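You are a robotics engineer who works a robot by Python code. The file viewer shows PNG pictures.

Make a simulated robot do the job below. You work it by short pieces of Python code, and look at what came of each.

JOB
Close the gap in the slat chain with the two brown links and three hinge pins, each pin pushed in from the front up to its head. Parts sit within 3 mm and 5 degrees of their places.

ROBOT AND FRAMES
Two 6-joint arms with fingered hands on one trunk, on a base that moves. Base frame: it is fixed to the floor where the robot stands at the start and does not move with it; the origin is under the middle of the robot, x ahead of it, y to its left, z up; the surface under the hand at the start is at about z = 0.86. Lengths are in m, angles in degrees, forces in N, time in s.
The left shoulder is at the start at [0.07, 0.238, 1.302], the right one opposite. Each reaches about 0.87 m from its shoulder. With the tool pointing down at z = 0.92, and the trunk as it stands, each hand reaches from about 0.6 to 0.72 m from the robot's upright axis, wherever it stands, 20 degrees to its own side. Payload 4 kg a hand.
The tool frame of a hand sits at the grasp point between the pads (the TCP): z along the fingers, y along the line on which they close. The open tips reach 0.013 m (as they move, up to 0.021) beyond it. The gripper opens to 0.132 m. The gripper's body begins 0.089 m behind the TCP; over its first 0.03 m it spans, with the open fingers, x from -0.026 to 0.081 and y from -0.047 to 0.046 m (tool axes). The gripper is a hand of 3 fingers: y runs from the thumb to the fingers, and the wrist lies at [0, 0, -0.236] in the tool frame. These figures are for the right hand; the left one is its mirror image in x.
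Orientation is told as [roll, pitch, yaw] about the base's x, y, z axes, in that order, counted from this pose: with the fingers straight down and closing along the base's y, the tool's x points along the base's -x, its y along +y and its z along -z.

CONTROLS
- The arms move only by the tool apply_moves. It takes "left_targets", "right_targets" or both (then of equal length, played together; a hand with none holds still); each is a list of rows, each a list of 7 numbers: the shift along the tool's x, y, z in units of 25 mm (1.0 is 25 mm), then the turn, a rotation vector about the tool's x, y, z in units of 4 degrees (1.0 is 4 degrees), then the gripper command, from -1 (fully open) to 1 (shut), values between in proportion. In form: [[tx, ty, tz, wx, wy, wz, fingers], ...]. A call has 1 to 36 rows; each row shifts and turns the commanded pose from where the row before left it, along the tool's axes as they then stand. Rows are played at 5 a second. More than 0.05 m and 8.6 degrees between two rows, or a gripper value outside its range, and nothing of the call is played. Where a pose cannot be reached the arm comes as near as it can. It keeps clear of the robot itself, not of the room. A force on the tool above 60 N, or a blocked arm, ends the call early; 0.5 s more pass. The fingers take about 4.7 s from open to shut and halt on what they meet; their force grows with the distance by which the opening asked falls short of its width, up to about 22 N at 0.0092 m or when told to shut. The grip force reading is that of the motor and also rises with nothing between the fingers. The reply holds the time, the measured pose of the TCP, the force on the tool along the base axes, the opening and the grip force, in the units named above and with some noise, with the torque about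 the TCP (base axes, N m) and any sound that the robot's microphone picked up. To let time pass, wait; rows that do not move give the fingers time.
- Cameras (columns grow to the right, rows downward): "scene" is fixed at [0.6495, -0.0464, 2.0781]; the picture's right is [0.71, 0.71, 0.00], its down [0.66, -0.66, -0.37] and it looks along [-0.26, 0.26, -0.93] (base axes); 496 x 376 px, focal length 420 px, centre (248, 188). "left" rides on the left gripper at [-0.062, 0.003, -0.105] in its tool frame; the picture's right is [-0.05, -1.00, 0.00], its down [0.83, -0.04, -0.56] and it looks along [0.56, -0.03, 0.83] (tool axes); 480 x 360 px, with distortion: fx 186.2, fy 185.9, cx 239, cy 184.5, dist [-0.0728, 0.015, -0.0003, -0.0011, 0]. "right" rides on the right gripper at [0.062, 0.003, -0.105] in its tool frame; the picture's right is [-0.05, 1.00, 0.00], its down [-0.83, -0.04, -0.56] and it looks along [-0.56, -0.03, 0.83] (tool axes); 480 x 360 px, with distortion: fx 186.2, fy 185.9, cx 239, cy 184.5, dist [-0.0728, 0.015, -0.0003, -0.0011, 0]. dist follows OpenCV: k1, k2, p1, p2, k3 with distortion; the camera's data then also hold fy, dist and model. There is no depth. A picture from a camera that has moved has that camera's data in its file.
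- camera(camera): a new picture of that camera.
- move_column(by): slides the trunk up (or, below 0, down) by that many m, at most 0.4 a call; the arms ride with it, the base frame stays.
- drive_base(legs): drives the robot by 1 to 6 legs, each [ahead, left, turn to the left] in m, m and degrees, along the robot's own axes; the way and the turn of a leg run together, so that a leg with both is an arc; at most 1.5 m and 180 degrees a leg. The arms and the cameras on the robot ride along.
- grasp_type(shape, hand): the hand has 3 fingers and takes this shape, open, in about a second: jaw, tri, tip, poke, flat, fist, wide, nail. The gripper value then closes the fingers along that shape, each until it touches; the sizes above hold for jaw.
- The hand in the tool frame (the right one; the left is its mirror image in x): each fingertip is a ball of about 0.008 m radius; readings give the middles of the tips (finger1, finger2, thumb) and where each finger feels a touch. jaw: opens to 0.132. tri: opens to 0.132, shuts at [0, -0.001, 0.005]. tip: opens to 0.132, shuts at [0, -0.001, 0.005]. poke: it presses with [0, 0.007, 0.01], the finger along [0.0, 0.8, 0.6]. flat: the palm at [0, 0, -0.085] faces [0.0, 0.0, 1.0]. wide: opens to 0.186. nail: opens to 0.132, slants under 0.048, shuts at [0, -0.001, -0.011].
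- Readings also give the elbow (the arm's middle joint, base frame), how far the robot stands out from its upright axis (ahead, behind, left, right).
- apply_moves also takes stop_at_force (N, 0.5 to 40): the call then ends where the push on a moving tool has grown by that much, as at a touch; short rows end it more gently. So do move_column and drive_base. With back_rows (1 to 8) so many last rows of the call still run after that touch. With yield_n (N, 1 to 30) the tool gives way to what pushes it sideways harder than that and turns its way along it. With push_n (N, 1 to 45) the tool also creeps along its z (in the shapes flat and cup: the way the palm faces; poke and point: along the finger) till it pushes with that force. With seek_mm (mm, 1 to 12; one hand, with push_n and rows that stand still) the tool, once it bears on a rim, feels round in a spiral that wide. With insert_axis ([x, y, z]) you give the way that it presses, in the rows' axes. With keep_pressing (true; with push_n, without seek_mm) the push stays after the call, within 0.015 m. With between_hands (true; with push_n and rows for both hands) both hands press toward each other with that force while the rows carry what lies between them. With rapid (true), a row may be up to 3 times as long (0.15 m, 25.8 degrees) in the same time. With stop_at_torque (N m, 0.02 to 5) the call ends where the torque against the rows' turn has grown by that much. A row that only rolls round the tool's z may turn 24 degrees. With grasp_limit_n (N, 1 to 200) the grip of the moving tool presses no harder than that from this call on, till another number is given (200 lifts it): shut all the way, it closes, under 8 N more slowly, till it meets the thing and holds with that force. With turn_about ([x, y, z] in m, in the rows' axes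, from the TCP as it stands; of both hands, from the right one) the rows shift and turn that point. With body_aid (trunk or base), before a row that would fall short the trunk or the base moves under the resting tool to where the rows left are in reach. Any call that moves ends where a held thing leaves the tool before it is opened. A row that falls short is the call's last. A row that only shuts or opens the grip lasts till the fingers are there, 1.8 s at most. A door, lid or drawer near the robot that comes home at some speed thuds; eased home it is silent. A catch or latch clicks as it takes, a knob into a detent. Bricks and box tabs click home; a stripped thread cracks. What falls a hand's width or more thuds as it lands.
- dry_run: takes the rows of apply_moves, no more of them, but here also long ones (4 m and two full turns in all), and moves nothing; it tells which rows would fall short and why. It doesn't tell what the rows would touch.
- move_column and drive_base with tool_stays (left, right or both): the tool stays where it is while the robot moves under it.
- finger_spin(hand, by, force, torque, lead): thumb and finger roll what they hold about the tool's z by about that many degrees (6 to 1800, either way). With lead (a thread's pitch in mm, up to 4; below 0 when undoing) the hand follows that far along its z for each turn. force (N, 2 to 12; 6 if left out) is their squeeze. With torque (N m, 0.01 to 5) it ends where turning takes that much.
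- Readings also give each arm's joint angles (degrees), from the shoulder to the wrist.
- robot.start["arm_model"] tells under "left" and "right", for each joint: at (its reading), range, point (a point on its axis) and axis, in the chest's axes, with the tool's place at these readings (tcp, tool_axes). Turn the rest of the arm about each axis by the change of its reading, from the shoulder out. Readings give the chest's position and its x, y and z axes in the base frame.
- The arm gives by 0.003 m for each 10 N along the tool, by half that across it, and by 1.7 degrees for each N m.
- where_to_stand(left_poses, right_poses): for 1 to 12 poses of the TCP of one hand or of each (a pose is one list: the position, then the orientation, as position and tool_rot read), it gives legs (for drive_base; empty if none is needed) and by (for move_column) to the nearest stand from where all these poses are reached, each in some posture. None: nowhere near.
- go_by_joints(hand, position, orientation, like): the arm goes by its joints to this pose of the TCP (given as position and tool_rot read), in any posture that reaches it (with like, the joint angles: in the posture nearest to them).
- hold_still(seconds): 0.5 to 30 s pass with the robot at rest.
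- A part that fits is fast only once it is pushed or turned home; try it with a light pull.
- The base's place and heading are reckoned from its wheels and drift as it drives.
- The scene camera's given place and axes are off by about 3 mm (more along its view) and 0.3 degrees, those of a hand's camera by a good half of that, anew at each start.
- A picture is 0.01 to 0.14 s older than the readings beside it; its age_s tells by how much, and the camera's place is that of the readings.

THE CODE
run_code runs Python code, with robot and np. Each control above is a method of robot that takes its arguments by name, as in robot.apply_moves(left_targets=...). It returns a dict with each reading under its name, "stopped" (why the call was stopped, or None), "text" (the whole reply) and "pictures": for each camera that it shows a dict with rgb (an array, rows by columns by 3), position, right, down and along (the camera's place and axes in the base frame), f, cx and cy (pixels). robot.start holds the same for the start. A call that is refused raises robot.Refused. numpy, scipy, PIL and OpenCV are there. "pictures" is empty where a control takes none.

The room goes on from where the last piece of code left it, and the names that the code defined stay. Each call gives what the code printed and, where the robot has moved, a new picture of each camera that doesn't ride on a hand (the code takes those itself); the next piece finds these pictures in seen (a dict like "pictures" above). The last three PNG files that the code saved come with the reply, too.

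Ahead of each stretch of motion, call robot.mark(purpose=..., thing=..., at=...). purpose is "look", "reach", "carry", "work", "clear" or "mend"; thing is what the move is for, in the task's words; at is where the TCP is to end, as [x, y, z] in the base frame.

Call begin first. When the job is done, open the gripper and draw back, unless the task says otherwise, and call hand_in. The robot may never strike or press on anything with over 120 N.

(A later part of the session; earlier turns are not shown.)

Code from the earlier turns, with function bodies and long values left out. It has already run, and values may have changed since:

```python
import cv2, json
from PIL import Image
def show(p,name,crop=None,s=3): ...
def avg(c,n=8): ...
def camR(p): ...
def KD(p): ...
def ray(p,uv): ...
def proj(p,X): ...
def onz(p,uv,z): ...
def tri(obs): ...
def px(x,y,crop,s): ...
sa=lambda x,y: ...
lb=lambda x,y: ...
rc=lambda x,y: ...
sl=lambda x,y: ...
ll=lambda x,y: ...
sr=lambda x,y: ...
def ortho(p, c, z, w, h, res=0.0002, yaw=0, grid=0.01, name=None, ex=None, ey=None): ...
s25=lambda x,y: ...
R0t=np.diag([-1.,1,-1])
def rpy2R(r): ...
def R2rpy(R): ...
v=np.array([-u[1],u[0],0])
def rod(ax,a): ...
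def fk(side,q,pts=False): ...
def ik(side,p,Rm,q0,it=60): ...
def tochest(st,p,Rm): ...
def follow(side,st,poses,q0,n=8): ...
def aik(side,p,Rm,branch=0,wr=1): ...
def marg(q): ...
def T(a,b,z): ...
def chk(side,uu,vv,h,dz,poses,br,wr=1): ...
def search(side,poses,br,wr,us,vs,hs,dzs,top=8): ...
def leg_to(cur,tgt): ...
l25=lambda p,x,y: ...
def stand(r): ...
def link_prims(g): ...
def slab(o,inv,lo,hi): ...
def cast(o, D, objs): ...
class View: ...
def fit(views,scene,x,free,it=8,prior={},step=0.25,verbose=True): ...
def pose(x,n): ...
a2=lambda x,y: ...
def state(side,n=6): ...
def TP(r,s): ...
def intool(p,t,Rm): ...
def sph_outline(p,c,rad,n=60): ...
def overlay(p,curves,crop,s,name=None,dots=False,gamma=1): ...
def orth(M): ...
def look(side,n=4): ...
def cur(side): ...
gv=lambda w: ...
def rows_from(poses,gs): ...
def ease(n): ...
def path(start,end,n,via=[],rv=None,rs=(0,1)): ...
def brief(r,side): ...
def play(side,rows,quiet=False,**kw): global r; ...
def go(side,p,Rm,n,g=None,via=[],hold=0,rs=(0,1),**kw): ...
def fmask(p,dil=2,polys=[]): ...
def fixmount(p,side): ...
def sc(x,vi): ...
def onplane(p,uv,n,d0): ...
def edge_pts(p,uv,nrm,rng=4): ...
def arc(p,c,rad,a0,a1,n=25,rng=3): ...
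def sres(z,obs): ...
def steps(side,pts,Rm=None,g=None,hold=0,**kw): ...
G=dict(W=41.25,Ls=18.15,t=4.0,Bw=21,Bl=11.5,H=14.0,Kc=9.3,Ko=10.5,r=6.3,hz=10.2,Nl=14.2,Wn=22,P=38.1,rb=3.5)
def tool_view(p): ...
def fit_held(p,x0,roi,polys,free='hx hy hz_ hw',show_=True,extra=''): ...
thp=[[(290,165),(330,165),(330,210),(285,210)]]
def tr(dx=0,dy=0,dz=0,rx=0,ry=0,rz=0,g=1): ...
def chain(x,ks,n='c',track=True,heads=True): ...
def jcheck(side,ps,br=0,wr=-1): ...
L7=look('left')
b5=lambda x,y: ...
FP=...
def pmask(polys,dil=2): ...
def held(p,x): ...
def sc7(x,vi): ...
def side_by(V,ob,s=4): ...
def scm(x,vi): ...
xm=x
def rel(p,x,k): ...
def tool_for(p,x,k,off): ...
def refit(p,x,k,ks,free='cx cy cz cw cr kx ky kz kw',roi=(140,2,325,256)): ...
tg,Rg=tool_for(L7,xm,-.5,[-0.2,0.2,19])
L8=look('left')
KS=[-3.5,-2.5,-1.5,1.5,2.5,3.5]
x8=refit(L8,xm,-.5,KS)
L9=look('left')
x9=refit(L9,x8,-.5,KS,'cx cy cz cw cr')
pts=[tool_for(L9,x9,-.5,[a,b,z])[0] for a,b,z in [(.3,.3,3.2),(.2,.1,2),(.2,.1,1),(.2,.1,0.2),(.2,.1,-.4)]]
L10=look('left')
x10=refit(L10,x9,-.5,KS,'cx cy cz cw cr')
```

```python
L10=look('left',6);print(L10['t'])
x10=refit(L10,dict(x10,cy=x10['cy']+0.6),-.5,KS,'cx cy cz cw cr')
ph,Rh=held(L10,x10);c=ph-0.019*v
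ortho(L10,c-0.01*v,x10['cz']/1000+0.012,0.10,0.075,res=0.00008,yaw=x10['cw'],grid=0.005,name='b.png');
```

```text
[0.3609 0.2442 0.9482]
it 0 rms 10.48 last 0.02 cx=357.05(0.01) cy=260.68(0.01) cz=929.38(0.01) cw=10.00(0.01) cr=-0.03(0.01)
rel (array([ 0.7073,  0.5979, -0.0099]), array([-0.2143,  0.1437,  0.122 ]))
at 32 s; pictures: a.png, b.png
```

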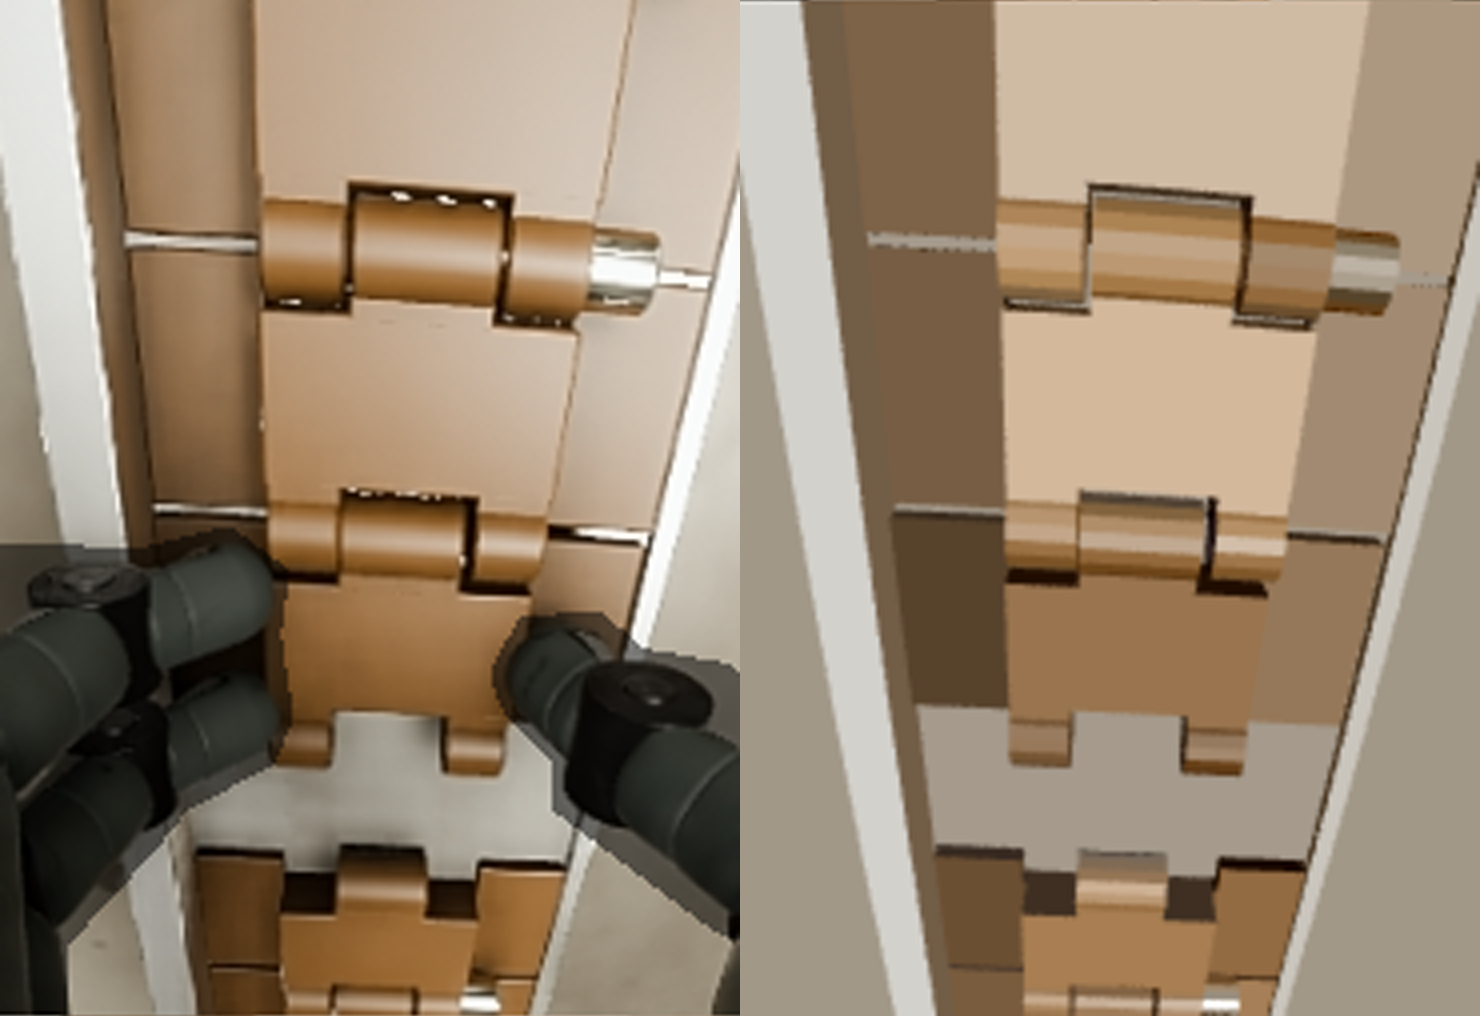

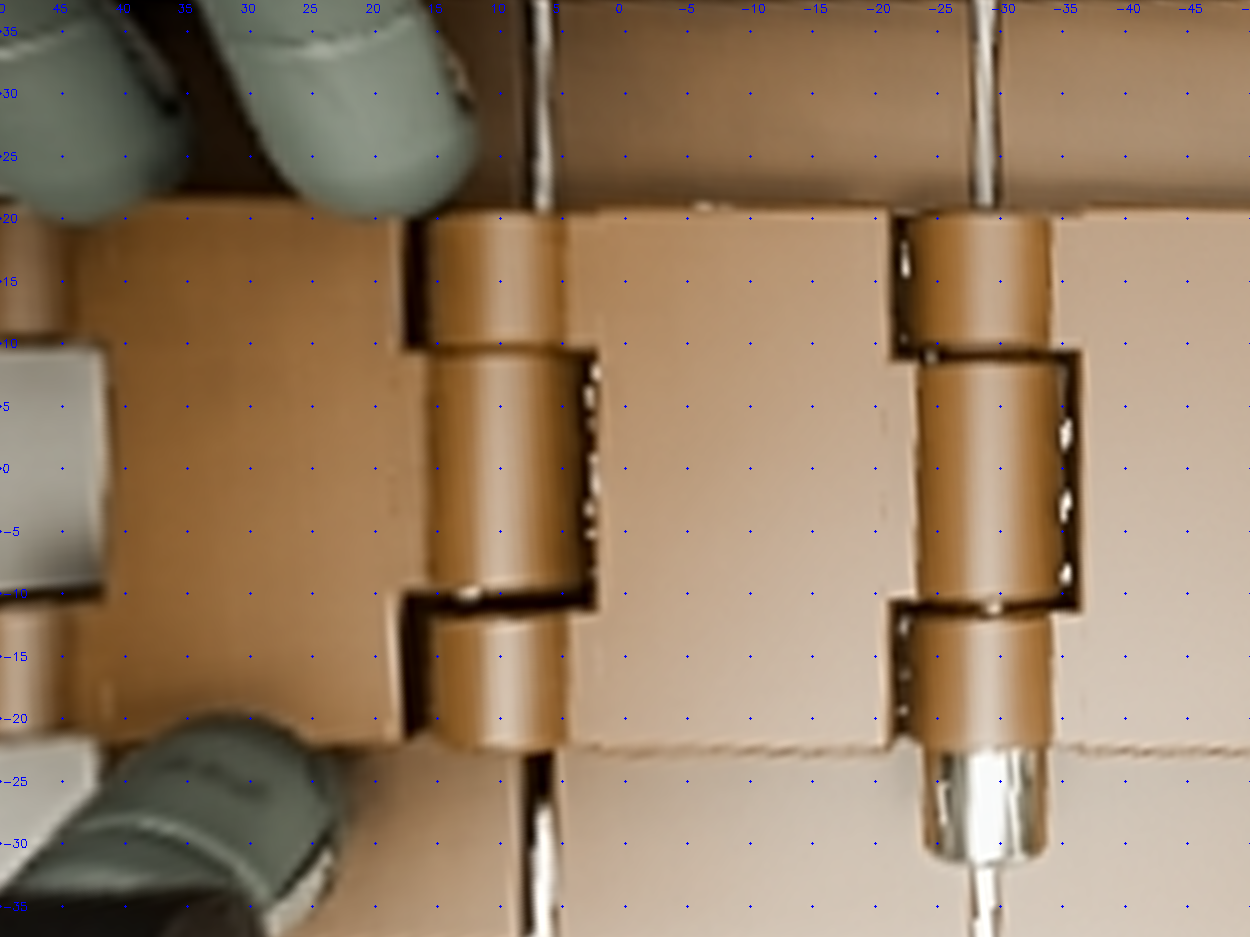

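```python
play('left',[tr(-0.5,-0.6,0),tr(),tr(),tr(g=gv(.046)),tr(g=gv(.046))])
L11=look('left');print(L11['t'],R2rpy(L11['R']));x11=refit(L11,x10,-.5,KS)
ph,Rh=held(L11,x11);c=ph-0.019*v
ortho(L11,c-0.01*v,x11['cz']/1000+0.012,0.10,0.075,res=0.00008,yaw=x11['cw'],grid=0.005,name='b.png');
```

```text
time_s: 33.2
left_position: [0.3587, 0.2425, 0.9492]
left_tool_rot: [-0.4, -0.2, -79.4]
left_ft_force: [-1.2, 0.3, 0.1]
left_mean force: [-0.61, 0.1, 0.82]
left_moment: [-0.04, -0.03, 0.01]
left_gripper_width: 0.0453
left_gripper_force: 0.0
left_shape: jaw
left_fingertips: [[-0.0118, 0.0296, 0.0056], [0.0118, 0.03, 0.0052], [0.0003, -0.0308, 0.0039]]
left_touch: [[-0.0121, 0.0415, 0.0016], [0.0108, 0.0424, 0.0017], -]
left_joint angles: [51.6, -16.5, 0.0, 41.2, -9.8, -93.7, 58.6]
left_elbow: [0.1515, 0.4842, 1.1925]
left joints allow a turn about the tool's z of: [230.0, -110.0]
chest position: [-0.2007, 0.5546, 1.3618]
[0.3595 0.2419 0.9487] [ -0.2739  -0.2468 -79.4774]
it 7 rms 11.51 last 0.01 cx=356.84(0.01) cy=259.90(0.01) cz=929.44(0.01) cw=9.96(0.01) cr=-0.32(0.01) kx=1.52(0.02) ky=-0.10(0.01) kz=-18.99(0.04) kw=89.41(0.02)
rel (array([-0.7002, -0.7615,  0.1162]), array([ 0.0751,  0.2715, -0.0248]))
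at 33 s; pictures: scene, a.png, b.png
```

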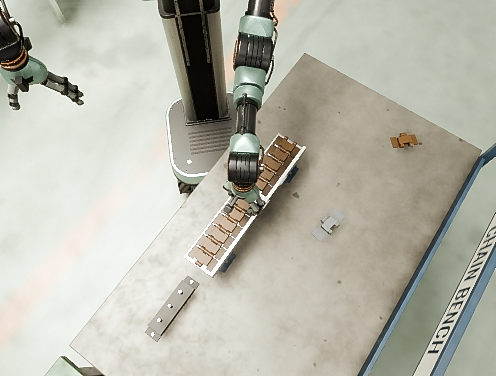

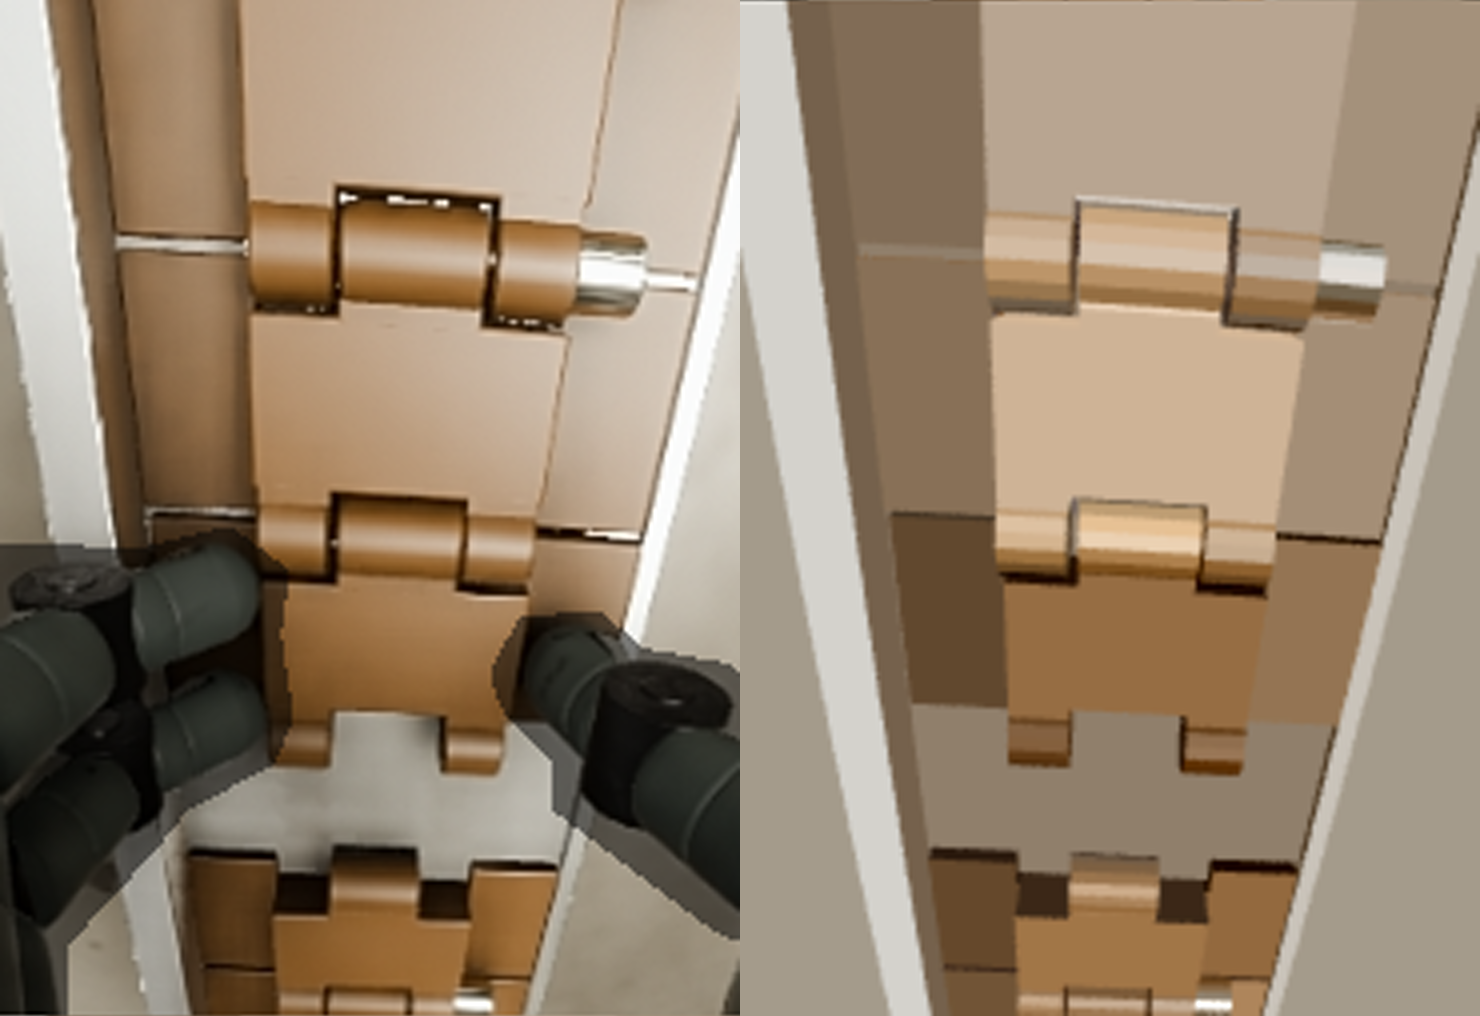

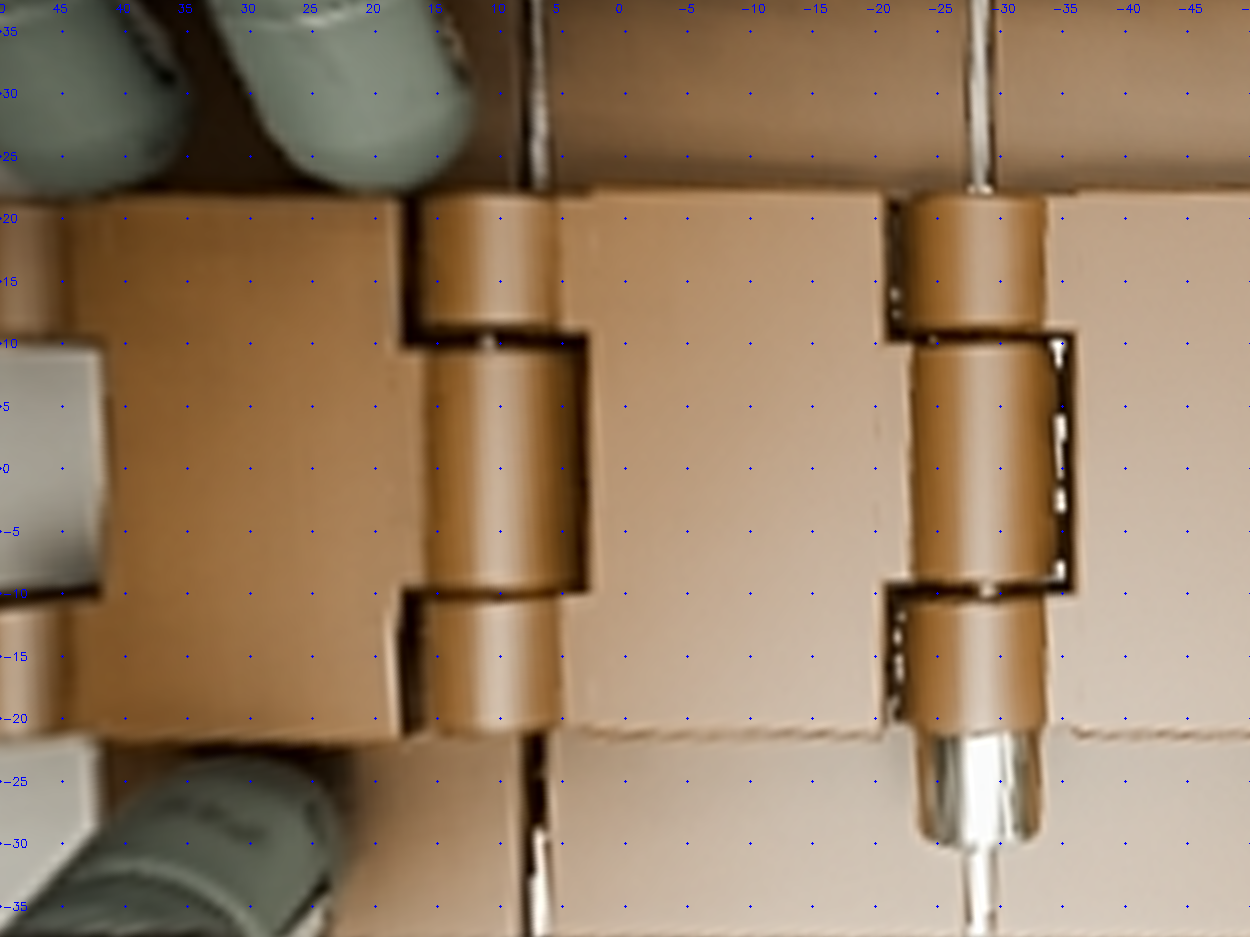

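```python
st=cur('left');up=[st,(st[0]+[0,0,.003],st[1]),(st[0]+[0,0,.009],st[1]),(st[0]+[0,0,.018],st[1])]
tg=np.array([0.5567,0.7804,0.897]);Rg=rpy2R([0,0,-36.8])
ps=path(up[-1],(tg,Rg),22,[[0.37,0.26,1.0],[0.50,0.45,0.98],[0.55,0.75,0.95]])
rows=rows_from(up+ps[1:],[gv(.046)]*3+[gv(.054)]*22);d=robot.dry_run(left_targets=rows);print(d['text'],np.linalg.norm(np.array(rows)[:,:3],axis=1).max())
if 'every row' in d['text']:
    robot.mark(purpose='reach',thing='second brown link',at=[0.5567,0.7804,0.878])
    play('left',rows)
    L12=look('left');print(L12['t'],R2rpy(L12['R']));show(L12,'b.png',(140,110,340,260),6)
```

```text
every row is in reach
left fingertips at the last pose, as now bent (base frame): [[0.587, 0.798, 0.892], [0.568, 0.812, 0.892], [0.541, 0.757, 0.893]] 1.9571945711413872
time_s: 39.2
left_position: [0.5595, 0.7814, 0.8985]
left_tool_rot: [-0.1, 0.2, -37.2]
left_ft_force: [-0.8, -0.8, -1.1]
left_moment: [0.01, -0.03, 0.04]
left_gripper_width: 0.0541
left_gripper_force: 0.0
left_shape: jaw
left_fingertips: [[-0.0121, 0.0348, 0.0047], [0.0122, 0.0348, 0.0045], [0.0004, -0.036, 0.0041]]
left_joint angles: [33.1, 42.9, 0.0, 43.7, 34.9, -86.3, 58.9]
left_elbow: [0.244, 0.8008, 1.181]
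left joints allow a turn about the tool's z of: [230.0, -110.0]
chest position: [-0.1989, 0.5574, 1.3615]
[0.5589 0.7823 0.8982] [ -0.1615   0.2123 -37.1541]
at 39 s; pictures: scene, b.png
```

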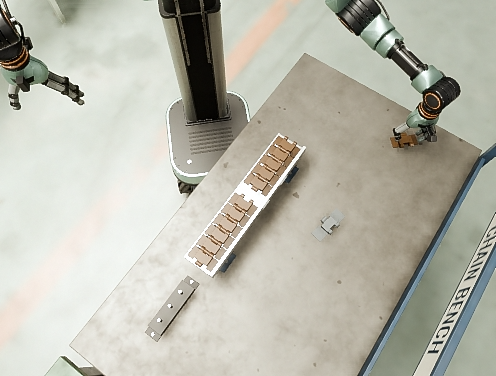

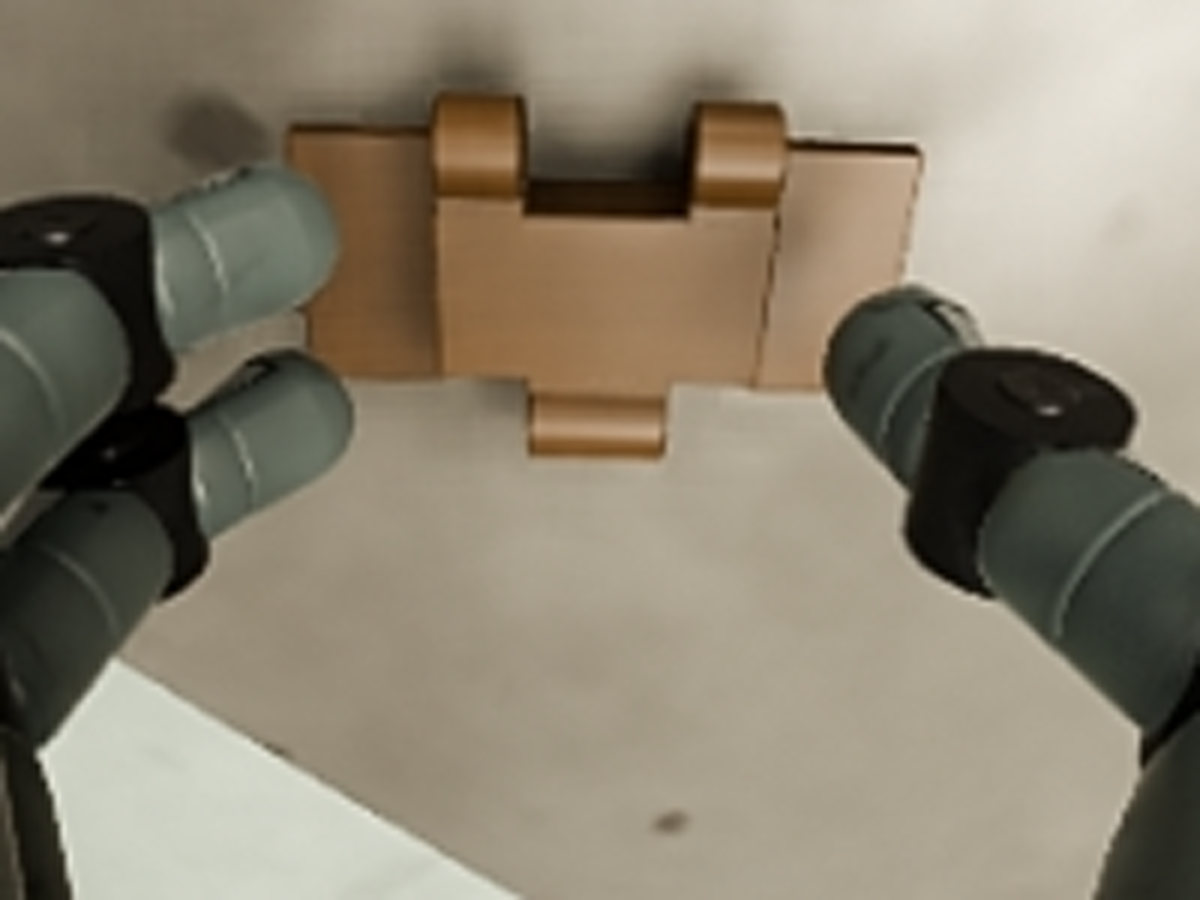

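```python
def coarse(p,roi,mask,sg=1.5):
    q=dict(p);q['rgb']=cv2.GaussianBlur(p['rgb'].astype(np.float32),(0,0),sg)
    V=View(q,roi,mask,ss=5,hp=6);V.psf=lambda x:cv2.GaussianBlur(x,(0,0),np.hypot(sg,.45)).reshape(x.shape);return V
def fit_held(p,x0,roi,polys,extra=''):
    m=fmask(p,3,polys);V=View(tool_view(p),roi,m,hp=3)
    def sc(x,vi):
        a,Rm=pose(x,'k');return [(R0t@a,R0t@Rm,link_prims(x))]
    x=fit([coarse(tool_view(p),roi,m)],sc,dict(G,**x0),'kx ky kz kw'.split(),it=15,step=0.7,verbose=False)
    x=fit([V],sc,x,('kx ky kz kw '+extra).split(),it=10)
    Image.fromarray(V.pic(sc(x,0),6)).save('a.png');return x
xk2=fit_held(L12,dict(kx=-3,ky=-1,kz=-39,kw=-90),(178,120,300,192),thp)
print(held(L12,xk2)[0])
```

```text
it 8 rms 8.30 last 0.01 kx=-4.42(0.02) ky=-1.94(0.02) kz=-38.74(0.05) kw=-89.30(0.02)
[0.5541 0.7834 0.8595]
at 39 s; pictures: a.png
```

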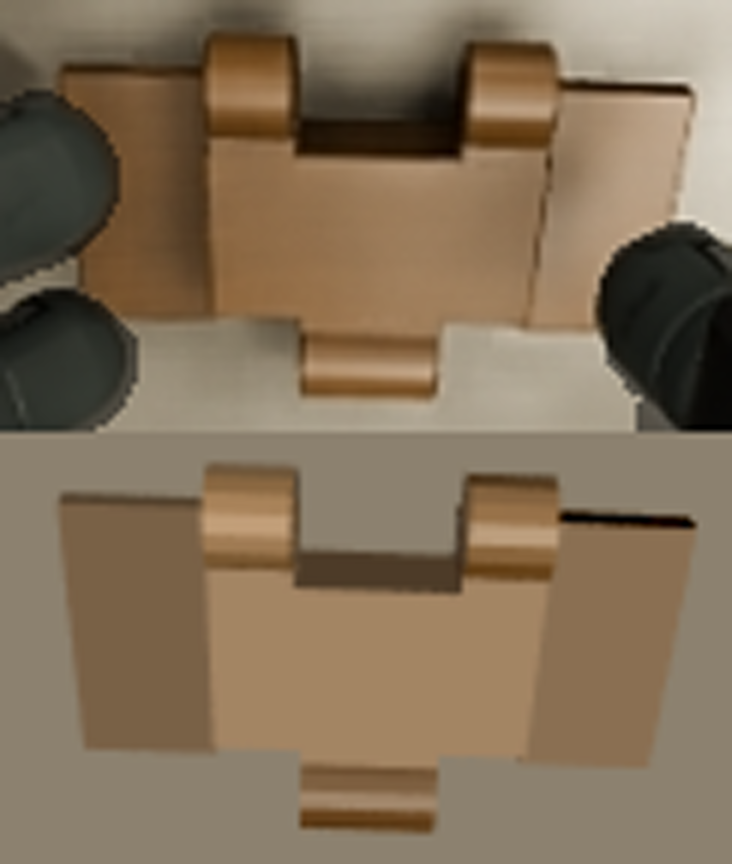

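```python
ph,Rh=held(L12,xk2);Rg=rpy2R([0,0,R2rpy(L12['R'])[2]+0.7+0.2])
tg=ph-Rg@R0t@np.array([-2.3,-0.25,-18.8])/1000;print(tg)
pts=[(tg+L12['t'])/2*[1,1,0]+[0,0,tg[2]+.016]]+[tg+[0,0,z/1000] for z in [11.5,7,4,2,1,0.2,-.5,-1.1]]
steps('left',pts,Rg,g=gv(0.050),stop_at_force=2)
L13=look('left');print(L13['t'],R2rpy(L13['R']))
xk2=fit_held(L13,dict(kx=-2.3,ky=0,kz=-19,kw=-90),(168,118,308,205),thp)
```

```text
[0.5561 0.7822 0.8783]
time_s: 41.5
left_position: [0.5568, 0.7814, 0.8765]
left_tool_rot: [0.2, -0.3, -36.2]
left_ft_force: [-0.4, -1.3, 1.2]
left_moment: [-0.02, 0.01, 0.01]
left_gripper_width: 0.0504
left_gripper_force: 0.1
left_shape: jaw
left_fingertips: [[-0.012, 0.0337, 0.0045], [0.0125, 0.0328, 0.0046], [0.0, -0.0341, 0.0044]]
left_touch: [-, -, [0.0033, -0.039, 0.0139]]
left_joint angles: [32.4, 41.8, 0.0, 41.7, 34.5, -83.0, 59.4]
left_elbow: [0.2407, 0.7982, 1.1782]
left joints allow a turn about the tool's z of: [230.0, -110.0]
chest position: [-0.1991, 0.5574, 1.3615]
stopped in row 9 (left hand): the force on the tool changed by as much as was asked; the commanded pose now lies on the row's line, as far along as the tool got
[0.5565 0.7807 0.878 ] [  0.3235  -0.2613 -36.1555]
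it 7 rms 7.28 last 0.02 kx=-3.03(0.03) ky=0.42(0.02) kz=-18.93(0.05) kw=-90.41(0.03)
at 41 s; pictures: scene, a.png
```

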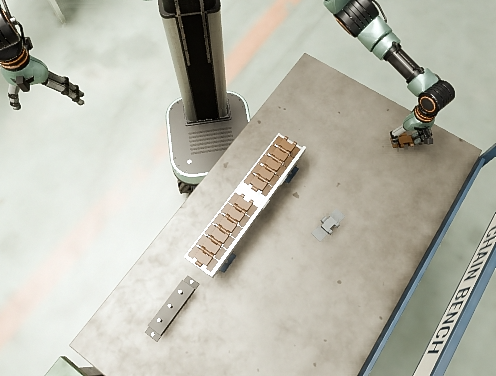

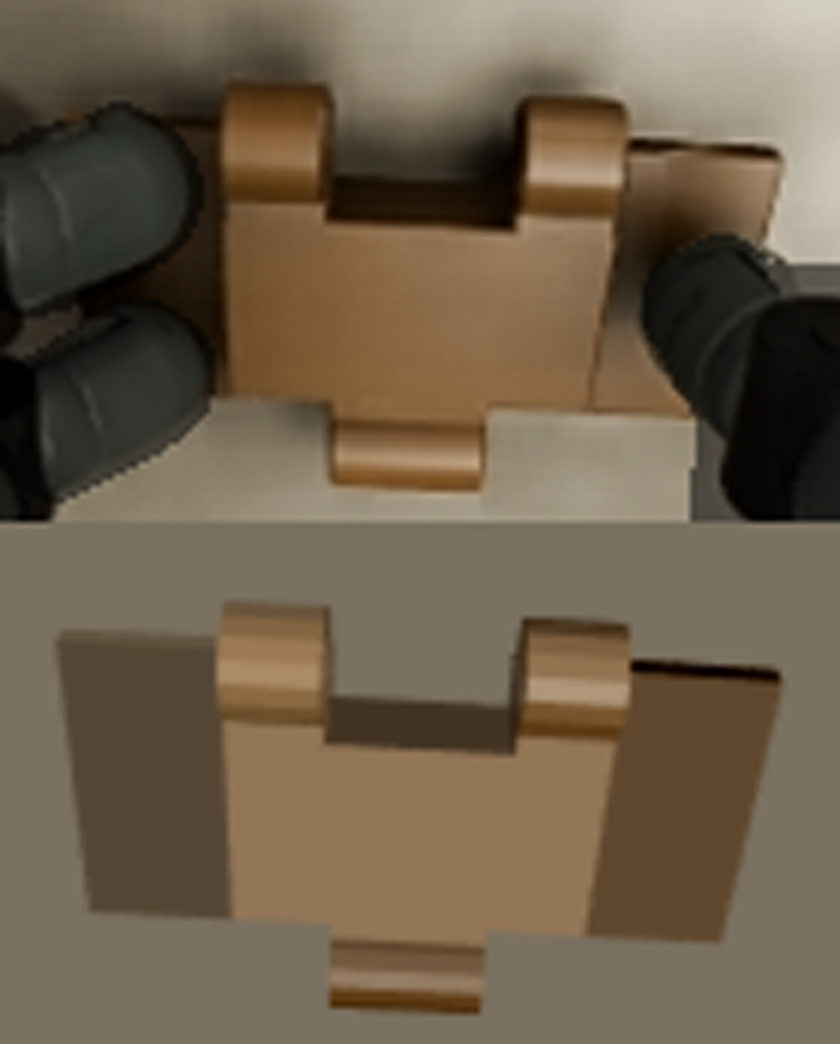

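```python
play('left',[tr(0.6,0.5,0.3,g=gv(.05)),tr(),tr(),tr()],grasp_limit_n=12)
robot.mark(purpose='carry',thing='second brown link',at=[0.354,0.279,0.948])
play('left',[tr(dz=-2),tr(dz=-4),tr(dz=-7),tr(dz=-7)])
L14=look('left');print(L14['t'],R2rpy(L14['R']))
xk2=fit_held(L14,dict(kx=-2.3,ky=0,kz=-19,kw=-90,kr=0,kp=0),(168,118,308,205),thp,'kr kp')
pc,Rc=pose(x10,'c');tg=pc+Rc@[0,0.019+0.002,0.050];Rg=rpy2R([0,0,100])
ps=path(cur('left'),(tg,Rg),26,[[0.55,0.70,0.93],[0.52,0.48,0.97],[0.43,0.35,1.0]]);jcheck('left',ps[::2])
rows=rows_from(ps,[1]*26);print(robot.dry_run(left_targets=rows)['text'],np.abs(rows).max(0))
```

```text
time_s: 42.9
left_position: [0.5572, 0.7813, 0.878]
left_tool_rot: [0.2, -0.3, -36.2]
left_ft_force: [0.6, 0.5, 0.3]
left_mean force: [-0.04, -0.29, 0.81]
left_moment: [-0.05, 0.02, -0.01]
left_gripper_width: 0.0394
left_gripper_force: 12.2
left_shape: jaw
left_fingertips: [[-0.012, 0.0267, 0.0046], [0.0117, 0.0269, 0.0051], [0.0006, -0.0276, 0.0043]]
left_touch: [[-0.0098, 0.0226, 0.005], [0.0121, 0.0221, 0.005], [0.0, -0.0242, 0.0059]]
left_joint angles: [32.3, 41.9, 0.0, 41.8, 34.6, -83.0, 59.4]
left_elbow: [0.2432, 0.7952, 1.1766]
left joints allow a turn about the tool's z of: [230.0, -110.0]
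chest position: [-0.1991, 0.5574, 1.3615]
time_s: 44.1
left_position: [0.5571, 0.7805, 0.8983]
left_tool_rot: [0.3, -0.3, -36.2]
left_ft_force: [0.4, -0.7, -0.5]
left_moment: [0.01, -0.02, 0.01]
left_gripper_width: 0.0393
left_gripper_force: 12.4
left_shape: jaw
left_fingertips: [[-0.012, 0.0267, 0.0046], [0.0117, 0.0269, 0.0051], [0.0006, -0.0276, 0.0043]]
left_touch: [[-0.0103, 0.0227, 0.0056], [0.0112, 0.022, 0.0056], [-0.0006, -0.0221, 0.0049]]
left_joint angles: [30.5, 43.6, 0.0, 47.1, 36.3, -86.4, 61.5]
left_elbow: [0.2389, 0.8065, 1.175]
left joints allow a turn about the tool's z of: [230.0, -110.0]
chest position: [-0.199, 0.5576, 1.3615]
[0.5545 0.7826 0.8982] [  0.38    -0.3287 -36.0989]
it 9 rms 8.00 last 0.06 kx=-2.24(0.03) ky=-0.03(0.03) kz=-18.82(0.05) kw=-89.65(0.04) kr=0.62(0.06) kp=-0.80(0.07)
[0.554 0.783 0.898] u 0.682 v 0.674 [ 30.  44.   0.  47.  36. -86.  62.]
[0.554 0.777 0.9  ] u 0.681 v 0.669 [ 30.  43.   0.  48.  36. -87.  65.]
[0.553 0.758 0.907] u 0.676 v 0.650 [ 30.  42.   0.  51.  35. -89.  74.]
[0.548 0.72  0.917] u 0.665 v 0.614 [ 31.  39.   0.  56.  32. -92.  89.]
[0.539 0.664 0.931] u 0.646 v 0.560 [ 33.  34.   0.  61.  28. -97. 107.]
[0.525 0.602 0.945] u 0.622 v 0.502 [  35.   27.    0.   64.   22. -101.  125.]
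[0.507 0.54  0.958] u 0.593 v 0.443 [  38.   20.    0.   66.   16. -105.  143.]
[0.485 0.479 0.969] u 0.561 v 0.387 [  40.   12.    0.   67.    9. -107.  160.]
[0.459 0.423 0.978] u 0.525 v 0.336 [  42.    4.    0.   66.    3. -108.  176.]
[0.43  0.372 0.984] u 0.488 v 0.292 [  43.   -3.    0.   65.   -2. -108. -167.]
[0.399 0.329 0.985] u 0.450 v 0.255 [  44.   -9.    0.   63.   -7. -107. -150.]
[0.374 0.301 0.984] u 0.420 v 0.232 [  44.  -13.    0.   62.  -10. -106. -137.]
[0.359 0.286 0.981] u 0.403 v 0.220 [  44.  -15.    0.   61.  -12. -106. -129.]
[0.353 0.281 0.979] u 0.397 v 0.216 [  44.  -16.    0.   61.  -12. -105. -126.]
left hand would fall short: row 16, 17, 18, 19, 20, 21, 22, 23, 24, 25 (row 16: joint 6 at its end (1 is at the shoulder); short by 0.011 m and 3.0 degrees; another posture of the arm reaches the last pose; with body_aid the robot looks for a place from which the rows are in reach)
left fingertips at the last pose, as now bent (base frame): [[0.327, 0.288, 0.975], [0.331, 0.264, 0.975], [0.383, 0.285, 0.976]] [1.1728 1.2199 0.2836 0.0026 0.0077 1.7251 1.    ]
at 44 s; pictures: scene, a.png
```

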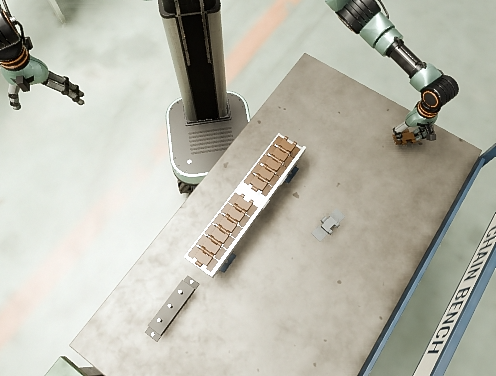

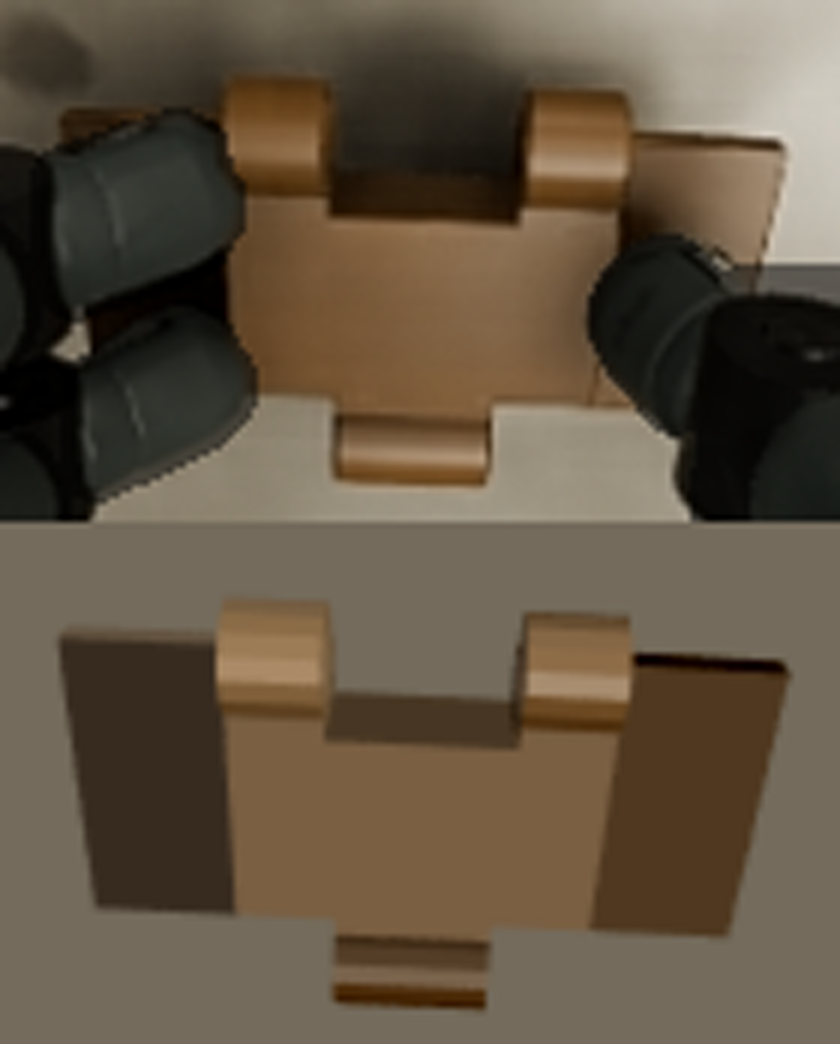

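```python
st=cur('left');n=34
ps=path(st,(tg,Rg),n,[[0.55,0.70,0.93],[0.52,0.48,0.97],[0.43,0.35,1.0]])
e0=R2rpy(st[1]);e1=np.array([0,0,100-360.])
ps=[(p,rpy2R(e0+(e1-e0)*s)) for (p,_),s in zip(ps,ease(n))]
rows=rows_from(ps,[1]*n);d=robot.dry_run(left_targets=rows);print(d['text'],np.abs(rows).max(0))
if 'every row' in d['text']:
    play('left',rows)
    L15=look('left');print(tg,L15['t'],R2rpy(L15['R']));show(L15,'b.png',(140,0,340,260),5)
```

```text
every row is in reach
left fingertips at the last pose, as now bent (base frame): [[0.327, 0.288, 0.975], [0.331, 0.264, 0.975], [0.383, 0.286, 0.976]] [0.9846 0.8363 0.2119 0.0141 0.0088 2.1765 1.    ]
Traceback (most recent call last):
  File "code44", line 8, in <module>
    play('left',rows)
    ~~~~^^^^^^^^^^^^^
  File "code22", line 30, in play
    r=robot.apply_moves(**{side+'_targets':rows},**kw);GR[side]=rows[-1][6]
Refused: row 9 steps farther than a row can; nothing moved
at 44 s; pictures: scene
```

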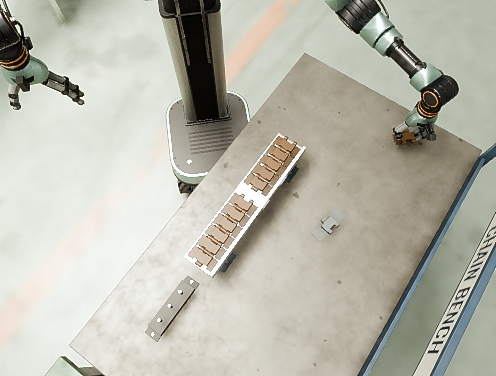

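```python
n=36
ps=path(st,(tg,Rg),n,[[0.55,0.70,0.93],[0.52,0.48,0.97],[0.43,0.35,1.0]])
ps=[(p,rpy2R(e0+(e1-e0)*s)) for (p,_),s in zip(ps,ease(n))]
rows=rows_from(ps,[1]*n)
play('left',rows)
L15=look('left');print(tg,L15['t'],R2rpy(L15['R']));show(L15,'b.png',(140,0,340,260),5)
```

```text
time_s: 52.4
left_position: [0.3547, 0.2803, 0.9799]
left_tool_rot: [0.1, -0.1, 100.1]
left_ft_force: [-0.1, 0.1, -0.5]
left_moment: [0.04, 0.0, -0.03]
left_gripper_width: 0.0384
left_gripper_force: 11.7
left_shape: jaw
left_fingertips: [[-0.012, 0.0267, 0.0046], [0.0117, 0.0269, 0.0051], [0.0006, -0.0276, 0.0043]]
left_touch: [[-0.0105, 0.0213, 0.0055], [0.0107, 0.0219, 0.006], [0.0001, -0.0216, 0.0046]]
left_joint angles: [43.8, -16.0, 0.0, 61.3, -11.9, -105.8, -126.2]
left_elbow: [0.1335, 0.5039, 1.1596]
left joints allow a turn about the tool's z of: [40.0, -290.0]
chest position: [-0.2004, 0.5549, 1.3611]
[0.3534 0.2814 0.9794] [0.3547 0.2814 0.9818] [  0.0676  -0.2208 100.2491]
at 52 s; pictures: scene, b.png
```

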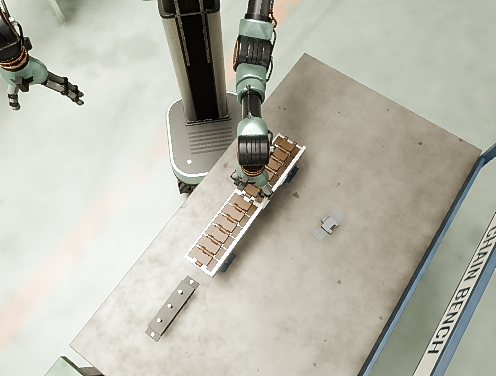

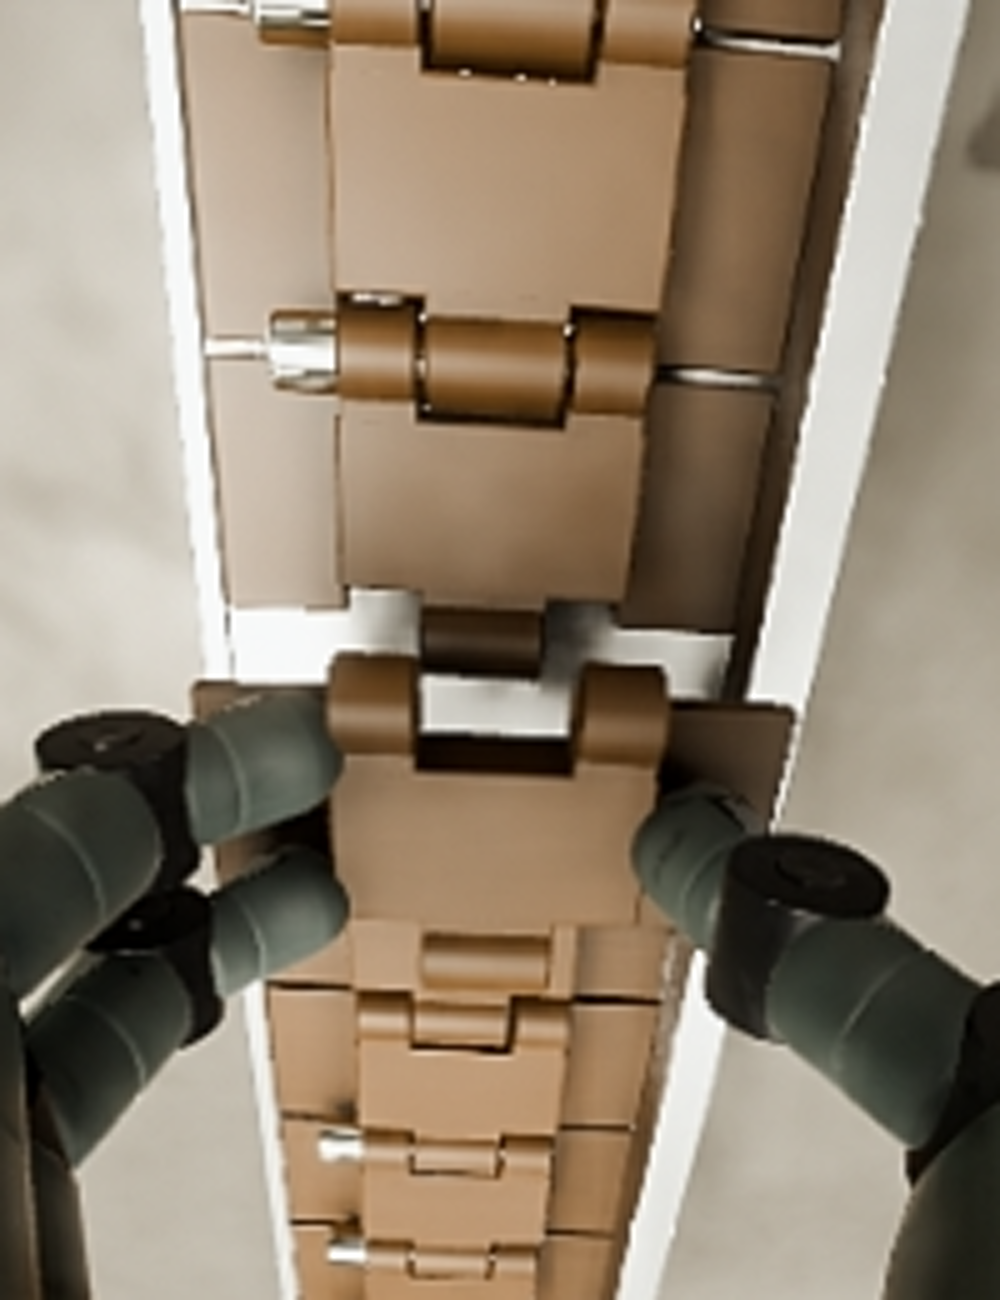

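```python
def cost(V,ob):
    V.colours(ob);e=V.res(ob);return np.log1p((e/15)**2).mean()
def refit(p,x,k,ks,free='cx cy cz cw cr kx ky kz kw',roi=(140,2,345,256)):
    V=View(p,roi,pmask(FP),ss=5,hp=3)
    s=lambda x,vi:chain(x,ks)+[held(p,x)+(link_prims(x),)]
    x=fit([coarse(p,roi,pmask(FP))],s,dict(x,**G),'cx cy cz cw'.split(),it=10,step=.7,verbose=False)
    for key in ['cy','cz','cx','cy']:
        ds=np.arange(-1,1.01,.25);cs=[cost(V,s(dict(x,**{key:x[key]+d}),0)) for d in ds];x[key]+=ds[np.argmin(cs)]
    x=fit([V],s,x,free.split(),it=10)
    Image.fromarray(side_by(V,s(x,0),4)).save('a.png');print('rel',rel(p,x,k));return x
KS=[-3.5,-2.5,-1.5,-.5,1.5,2.5,3.5]
x15=refit(L15,dict(x10,kx=-2.24,ky=0,kz=-18.85,kw=-89.65,kr=0.3,kp=-0.4),.5,KS,'cx cy cz cw cr cp kx ky kz kw kp')
```

```text
it 9 rms 9.68 last 0.03 cx=356.07(0.01) cy=260.13(0.01) cz=930.56(0.01) cw=9.92(0.00) cr=0.25(0.01) cp=-0.00(0.01) kx=-2.48(0.02) ky=-0.36(0.01) kz=-19.51(0.03) kw=-89.43(0.02) kp=0.05(0.04)
rel (array([ 2.6952, -0.143 , 31.6001]), array([0.2698, 0.1206, 0.8945]))
at 52 s; pictures: a.png
```

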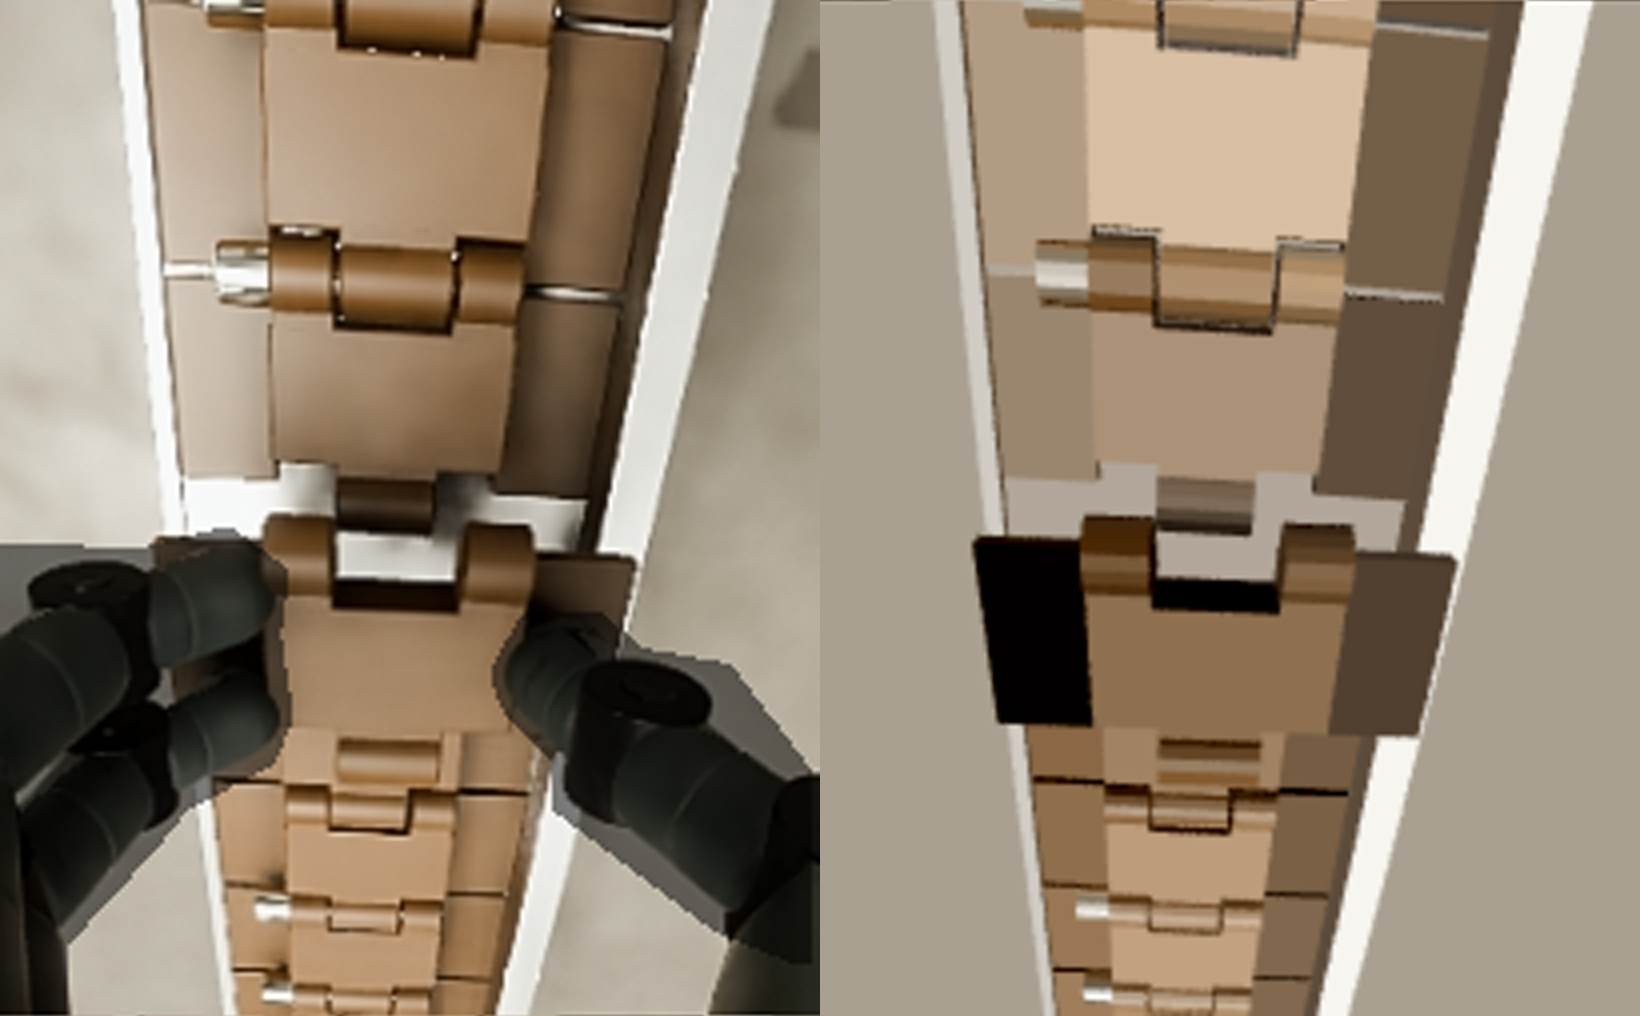

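```python
x15.update(kx=-2.3,ky=-.3,kz=-19.1,kw=-89.5,kr=0,kp=0)
tg,Rg=tool_for(L15,x15,.5,[-0.3,0,19]);print(tg,R2rpy(Rg))
go('left',tg,Rg,4,hold=1)
L16=look('left');print(L16['t'],R2rpy(L16['R']));x16=refit(L16,x15,.5,KS)
```

```text
[0.3519 0.2809 0.9688] [ 0.0003 -0.2517 99.4199]
time_s: 53.5
left_position: [0.3532, 0.2807, 0.9671]
left_tool_rot: [-0.1, -0.3, 99.2]
left_ft_force: [0.4, 0.2, -1.1]
left_moment: [0.01, -0.01, 0.0]
left_gripper_width: 0.0384
left_gripper_force: 11.6
left_shape: jaw
left_fingertips: [[-0.012, 0.0267, 0.0046], [0.0117, 0.0269, 0.0051], [0.0006, -0.0276, 0.0043]]
left_touch: [[-0.0094, 0.0209, 0.005], [0.011, 0.022, 0.0054], [0.0003, -0.0224, 0.0051]]
left_joint angles: [43.1, -16.1, 0.0, 60.0, -12.1, -104.1, -126.9]
left_elbow: [0.1312, 0.5023, 1.1587]
left joints allow a turn about the tool's z of: [40.0, -300.0]
chest position: [-0.2004, 0.5549, 1.3611]
[0.3534 0.2812 0.967 ] [ 0.072  -0.4705 99.265 ]
it 8 rms 8.82 last 0.02 cx=356.86(0.01) cy=260.37(0.00) cz=928.85(0.01) cw=9.89(0.00) cr=0.33(0.01) kx=-2.66(0.02) ky=-0.41(0.02) kz=-19.81(0.04) kw=-89.46(0.03)
rel (array([ 0.5588, -0.3128, 18.2009]), array([ 0.1388,  0.069 , -0.0907]))
at 54 s; pictures: scene, a.png
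```

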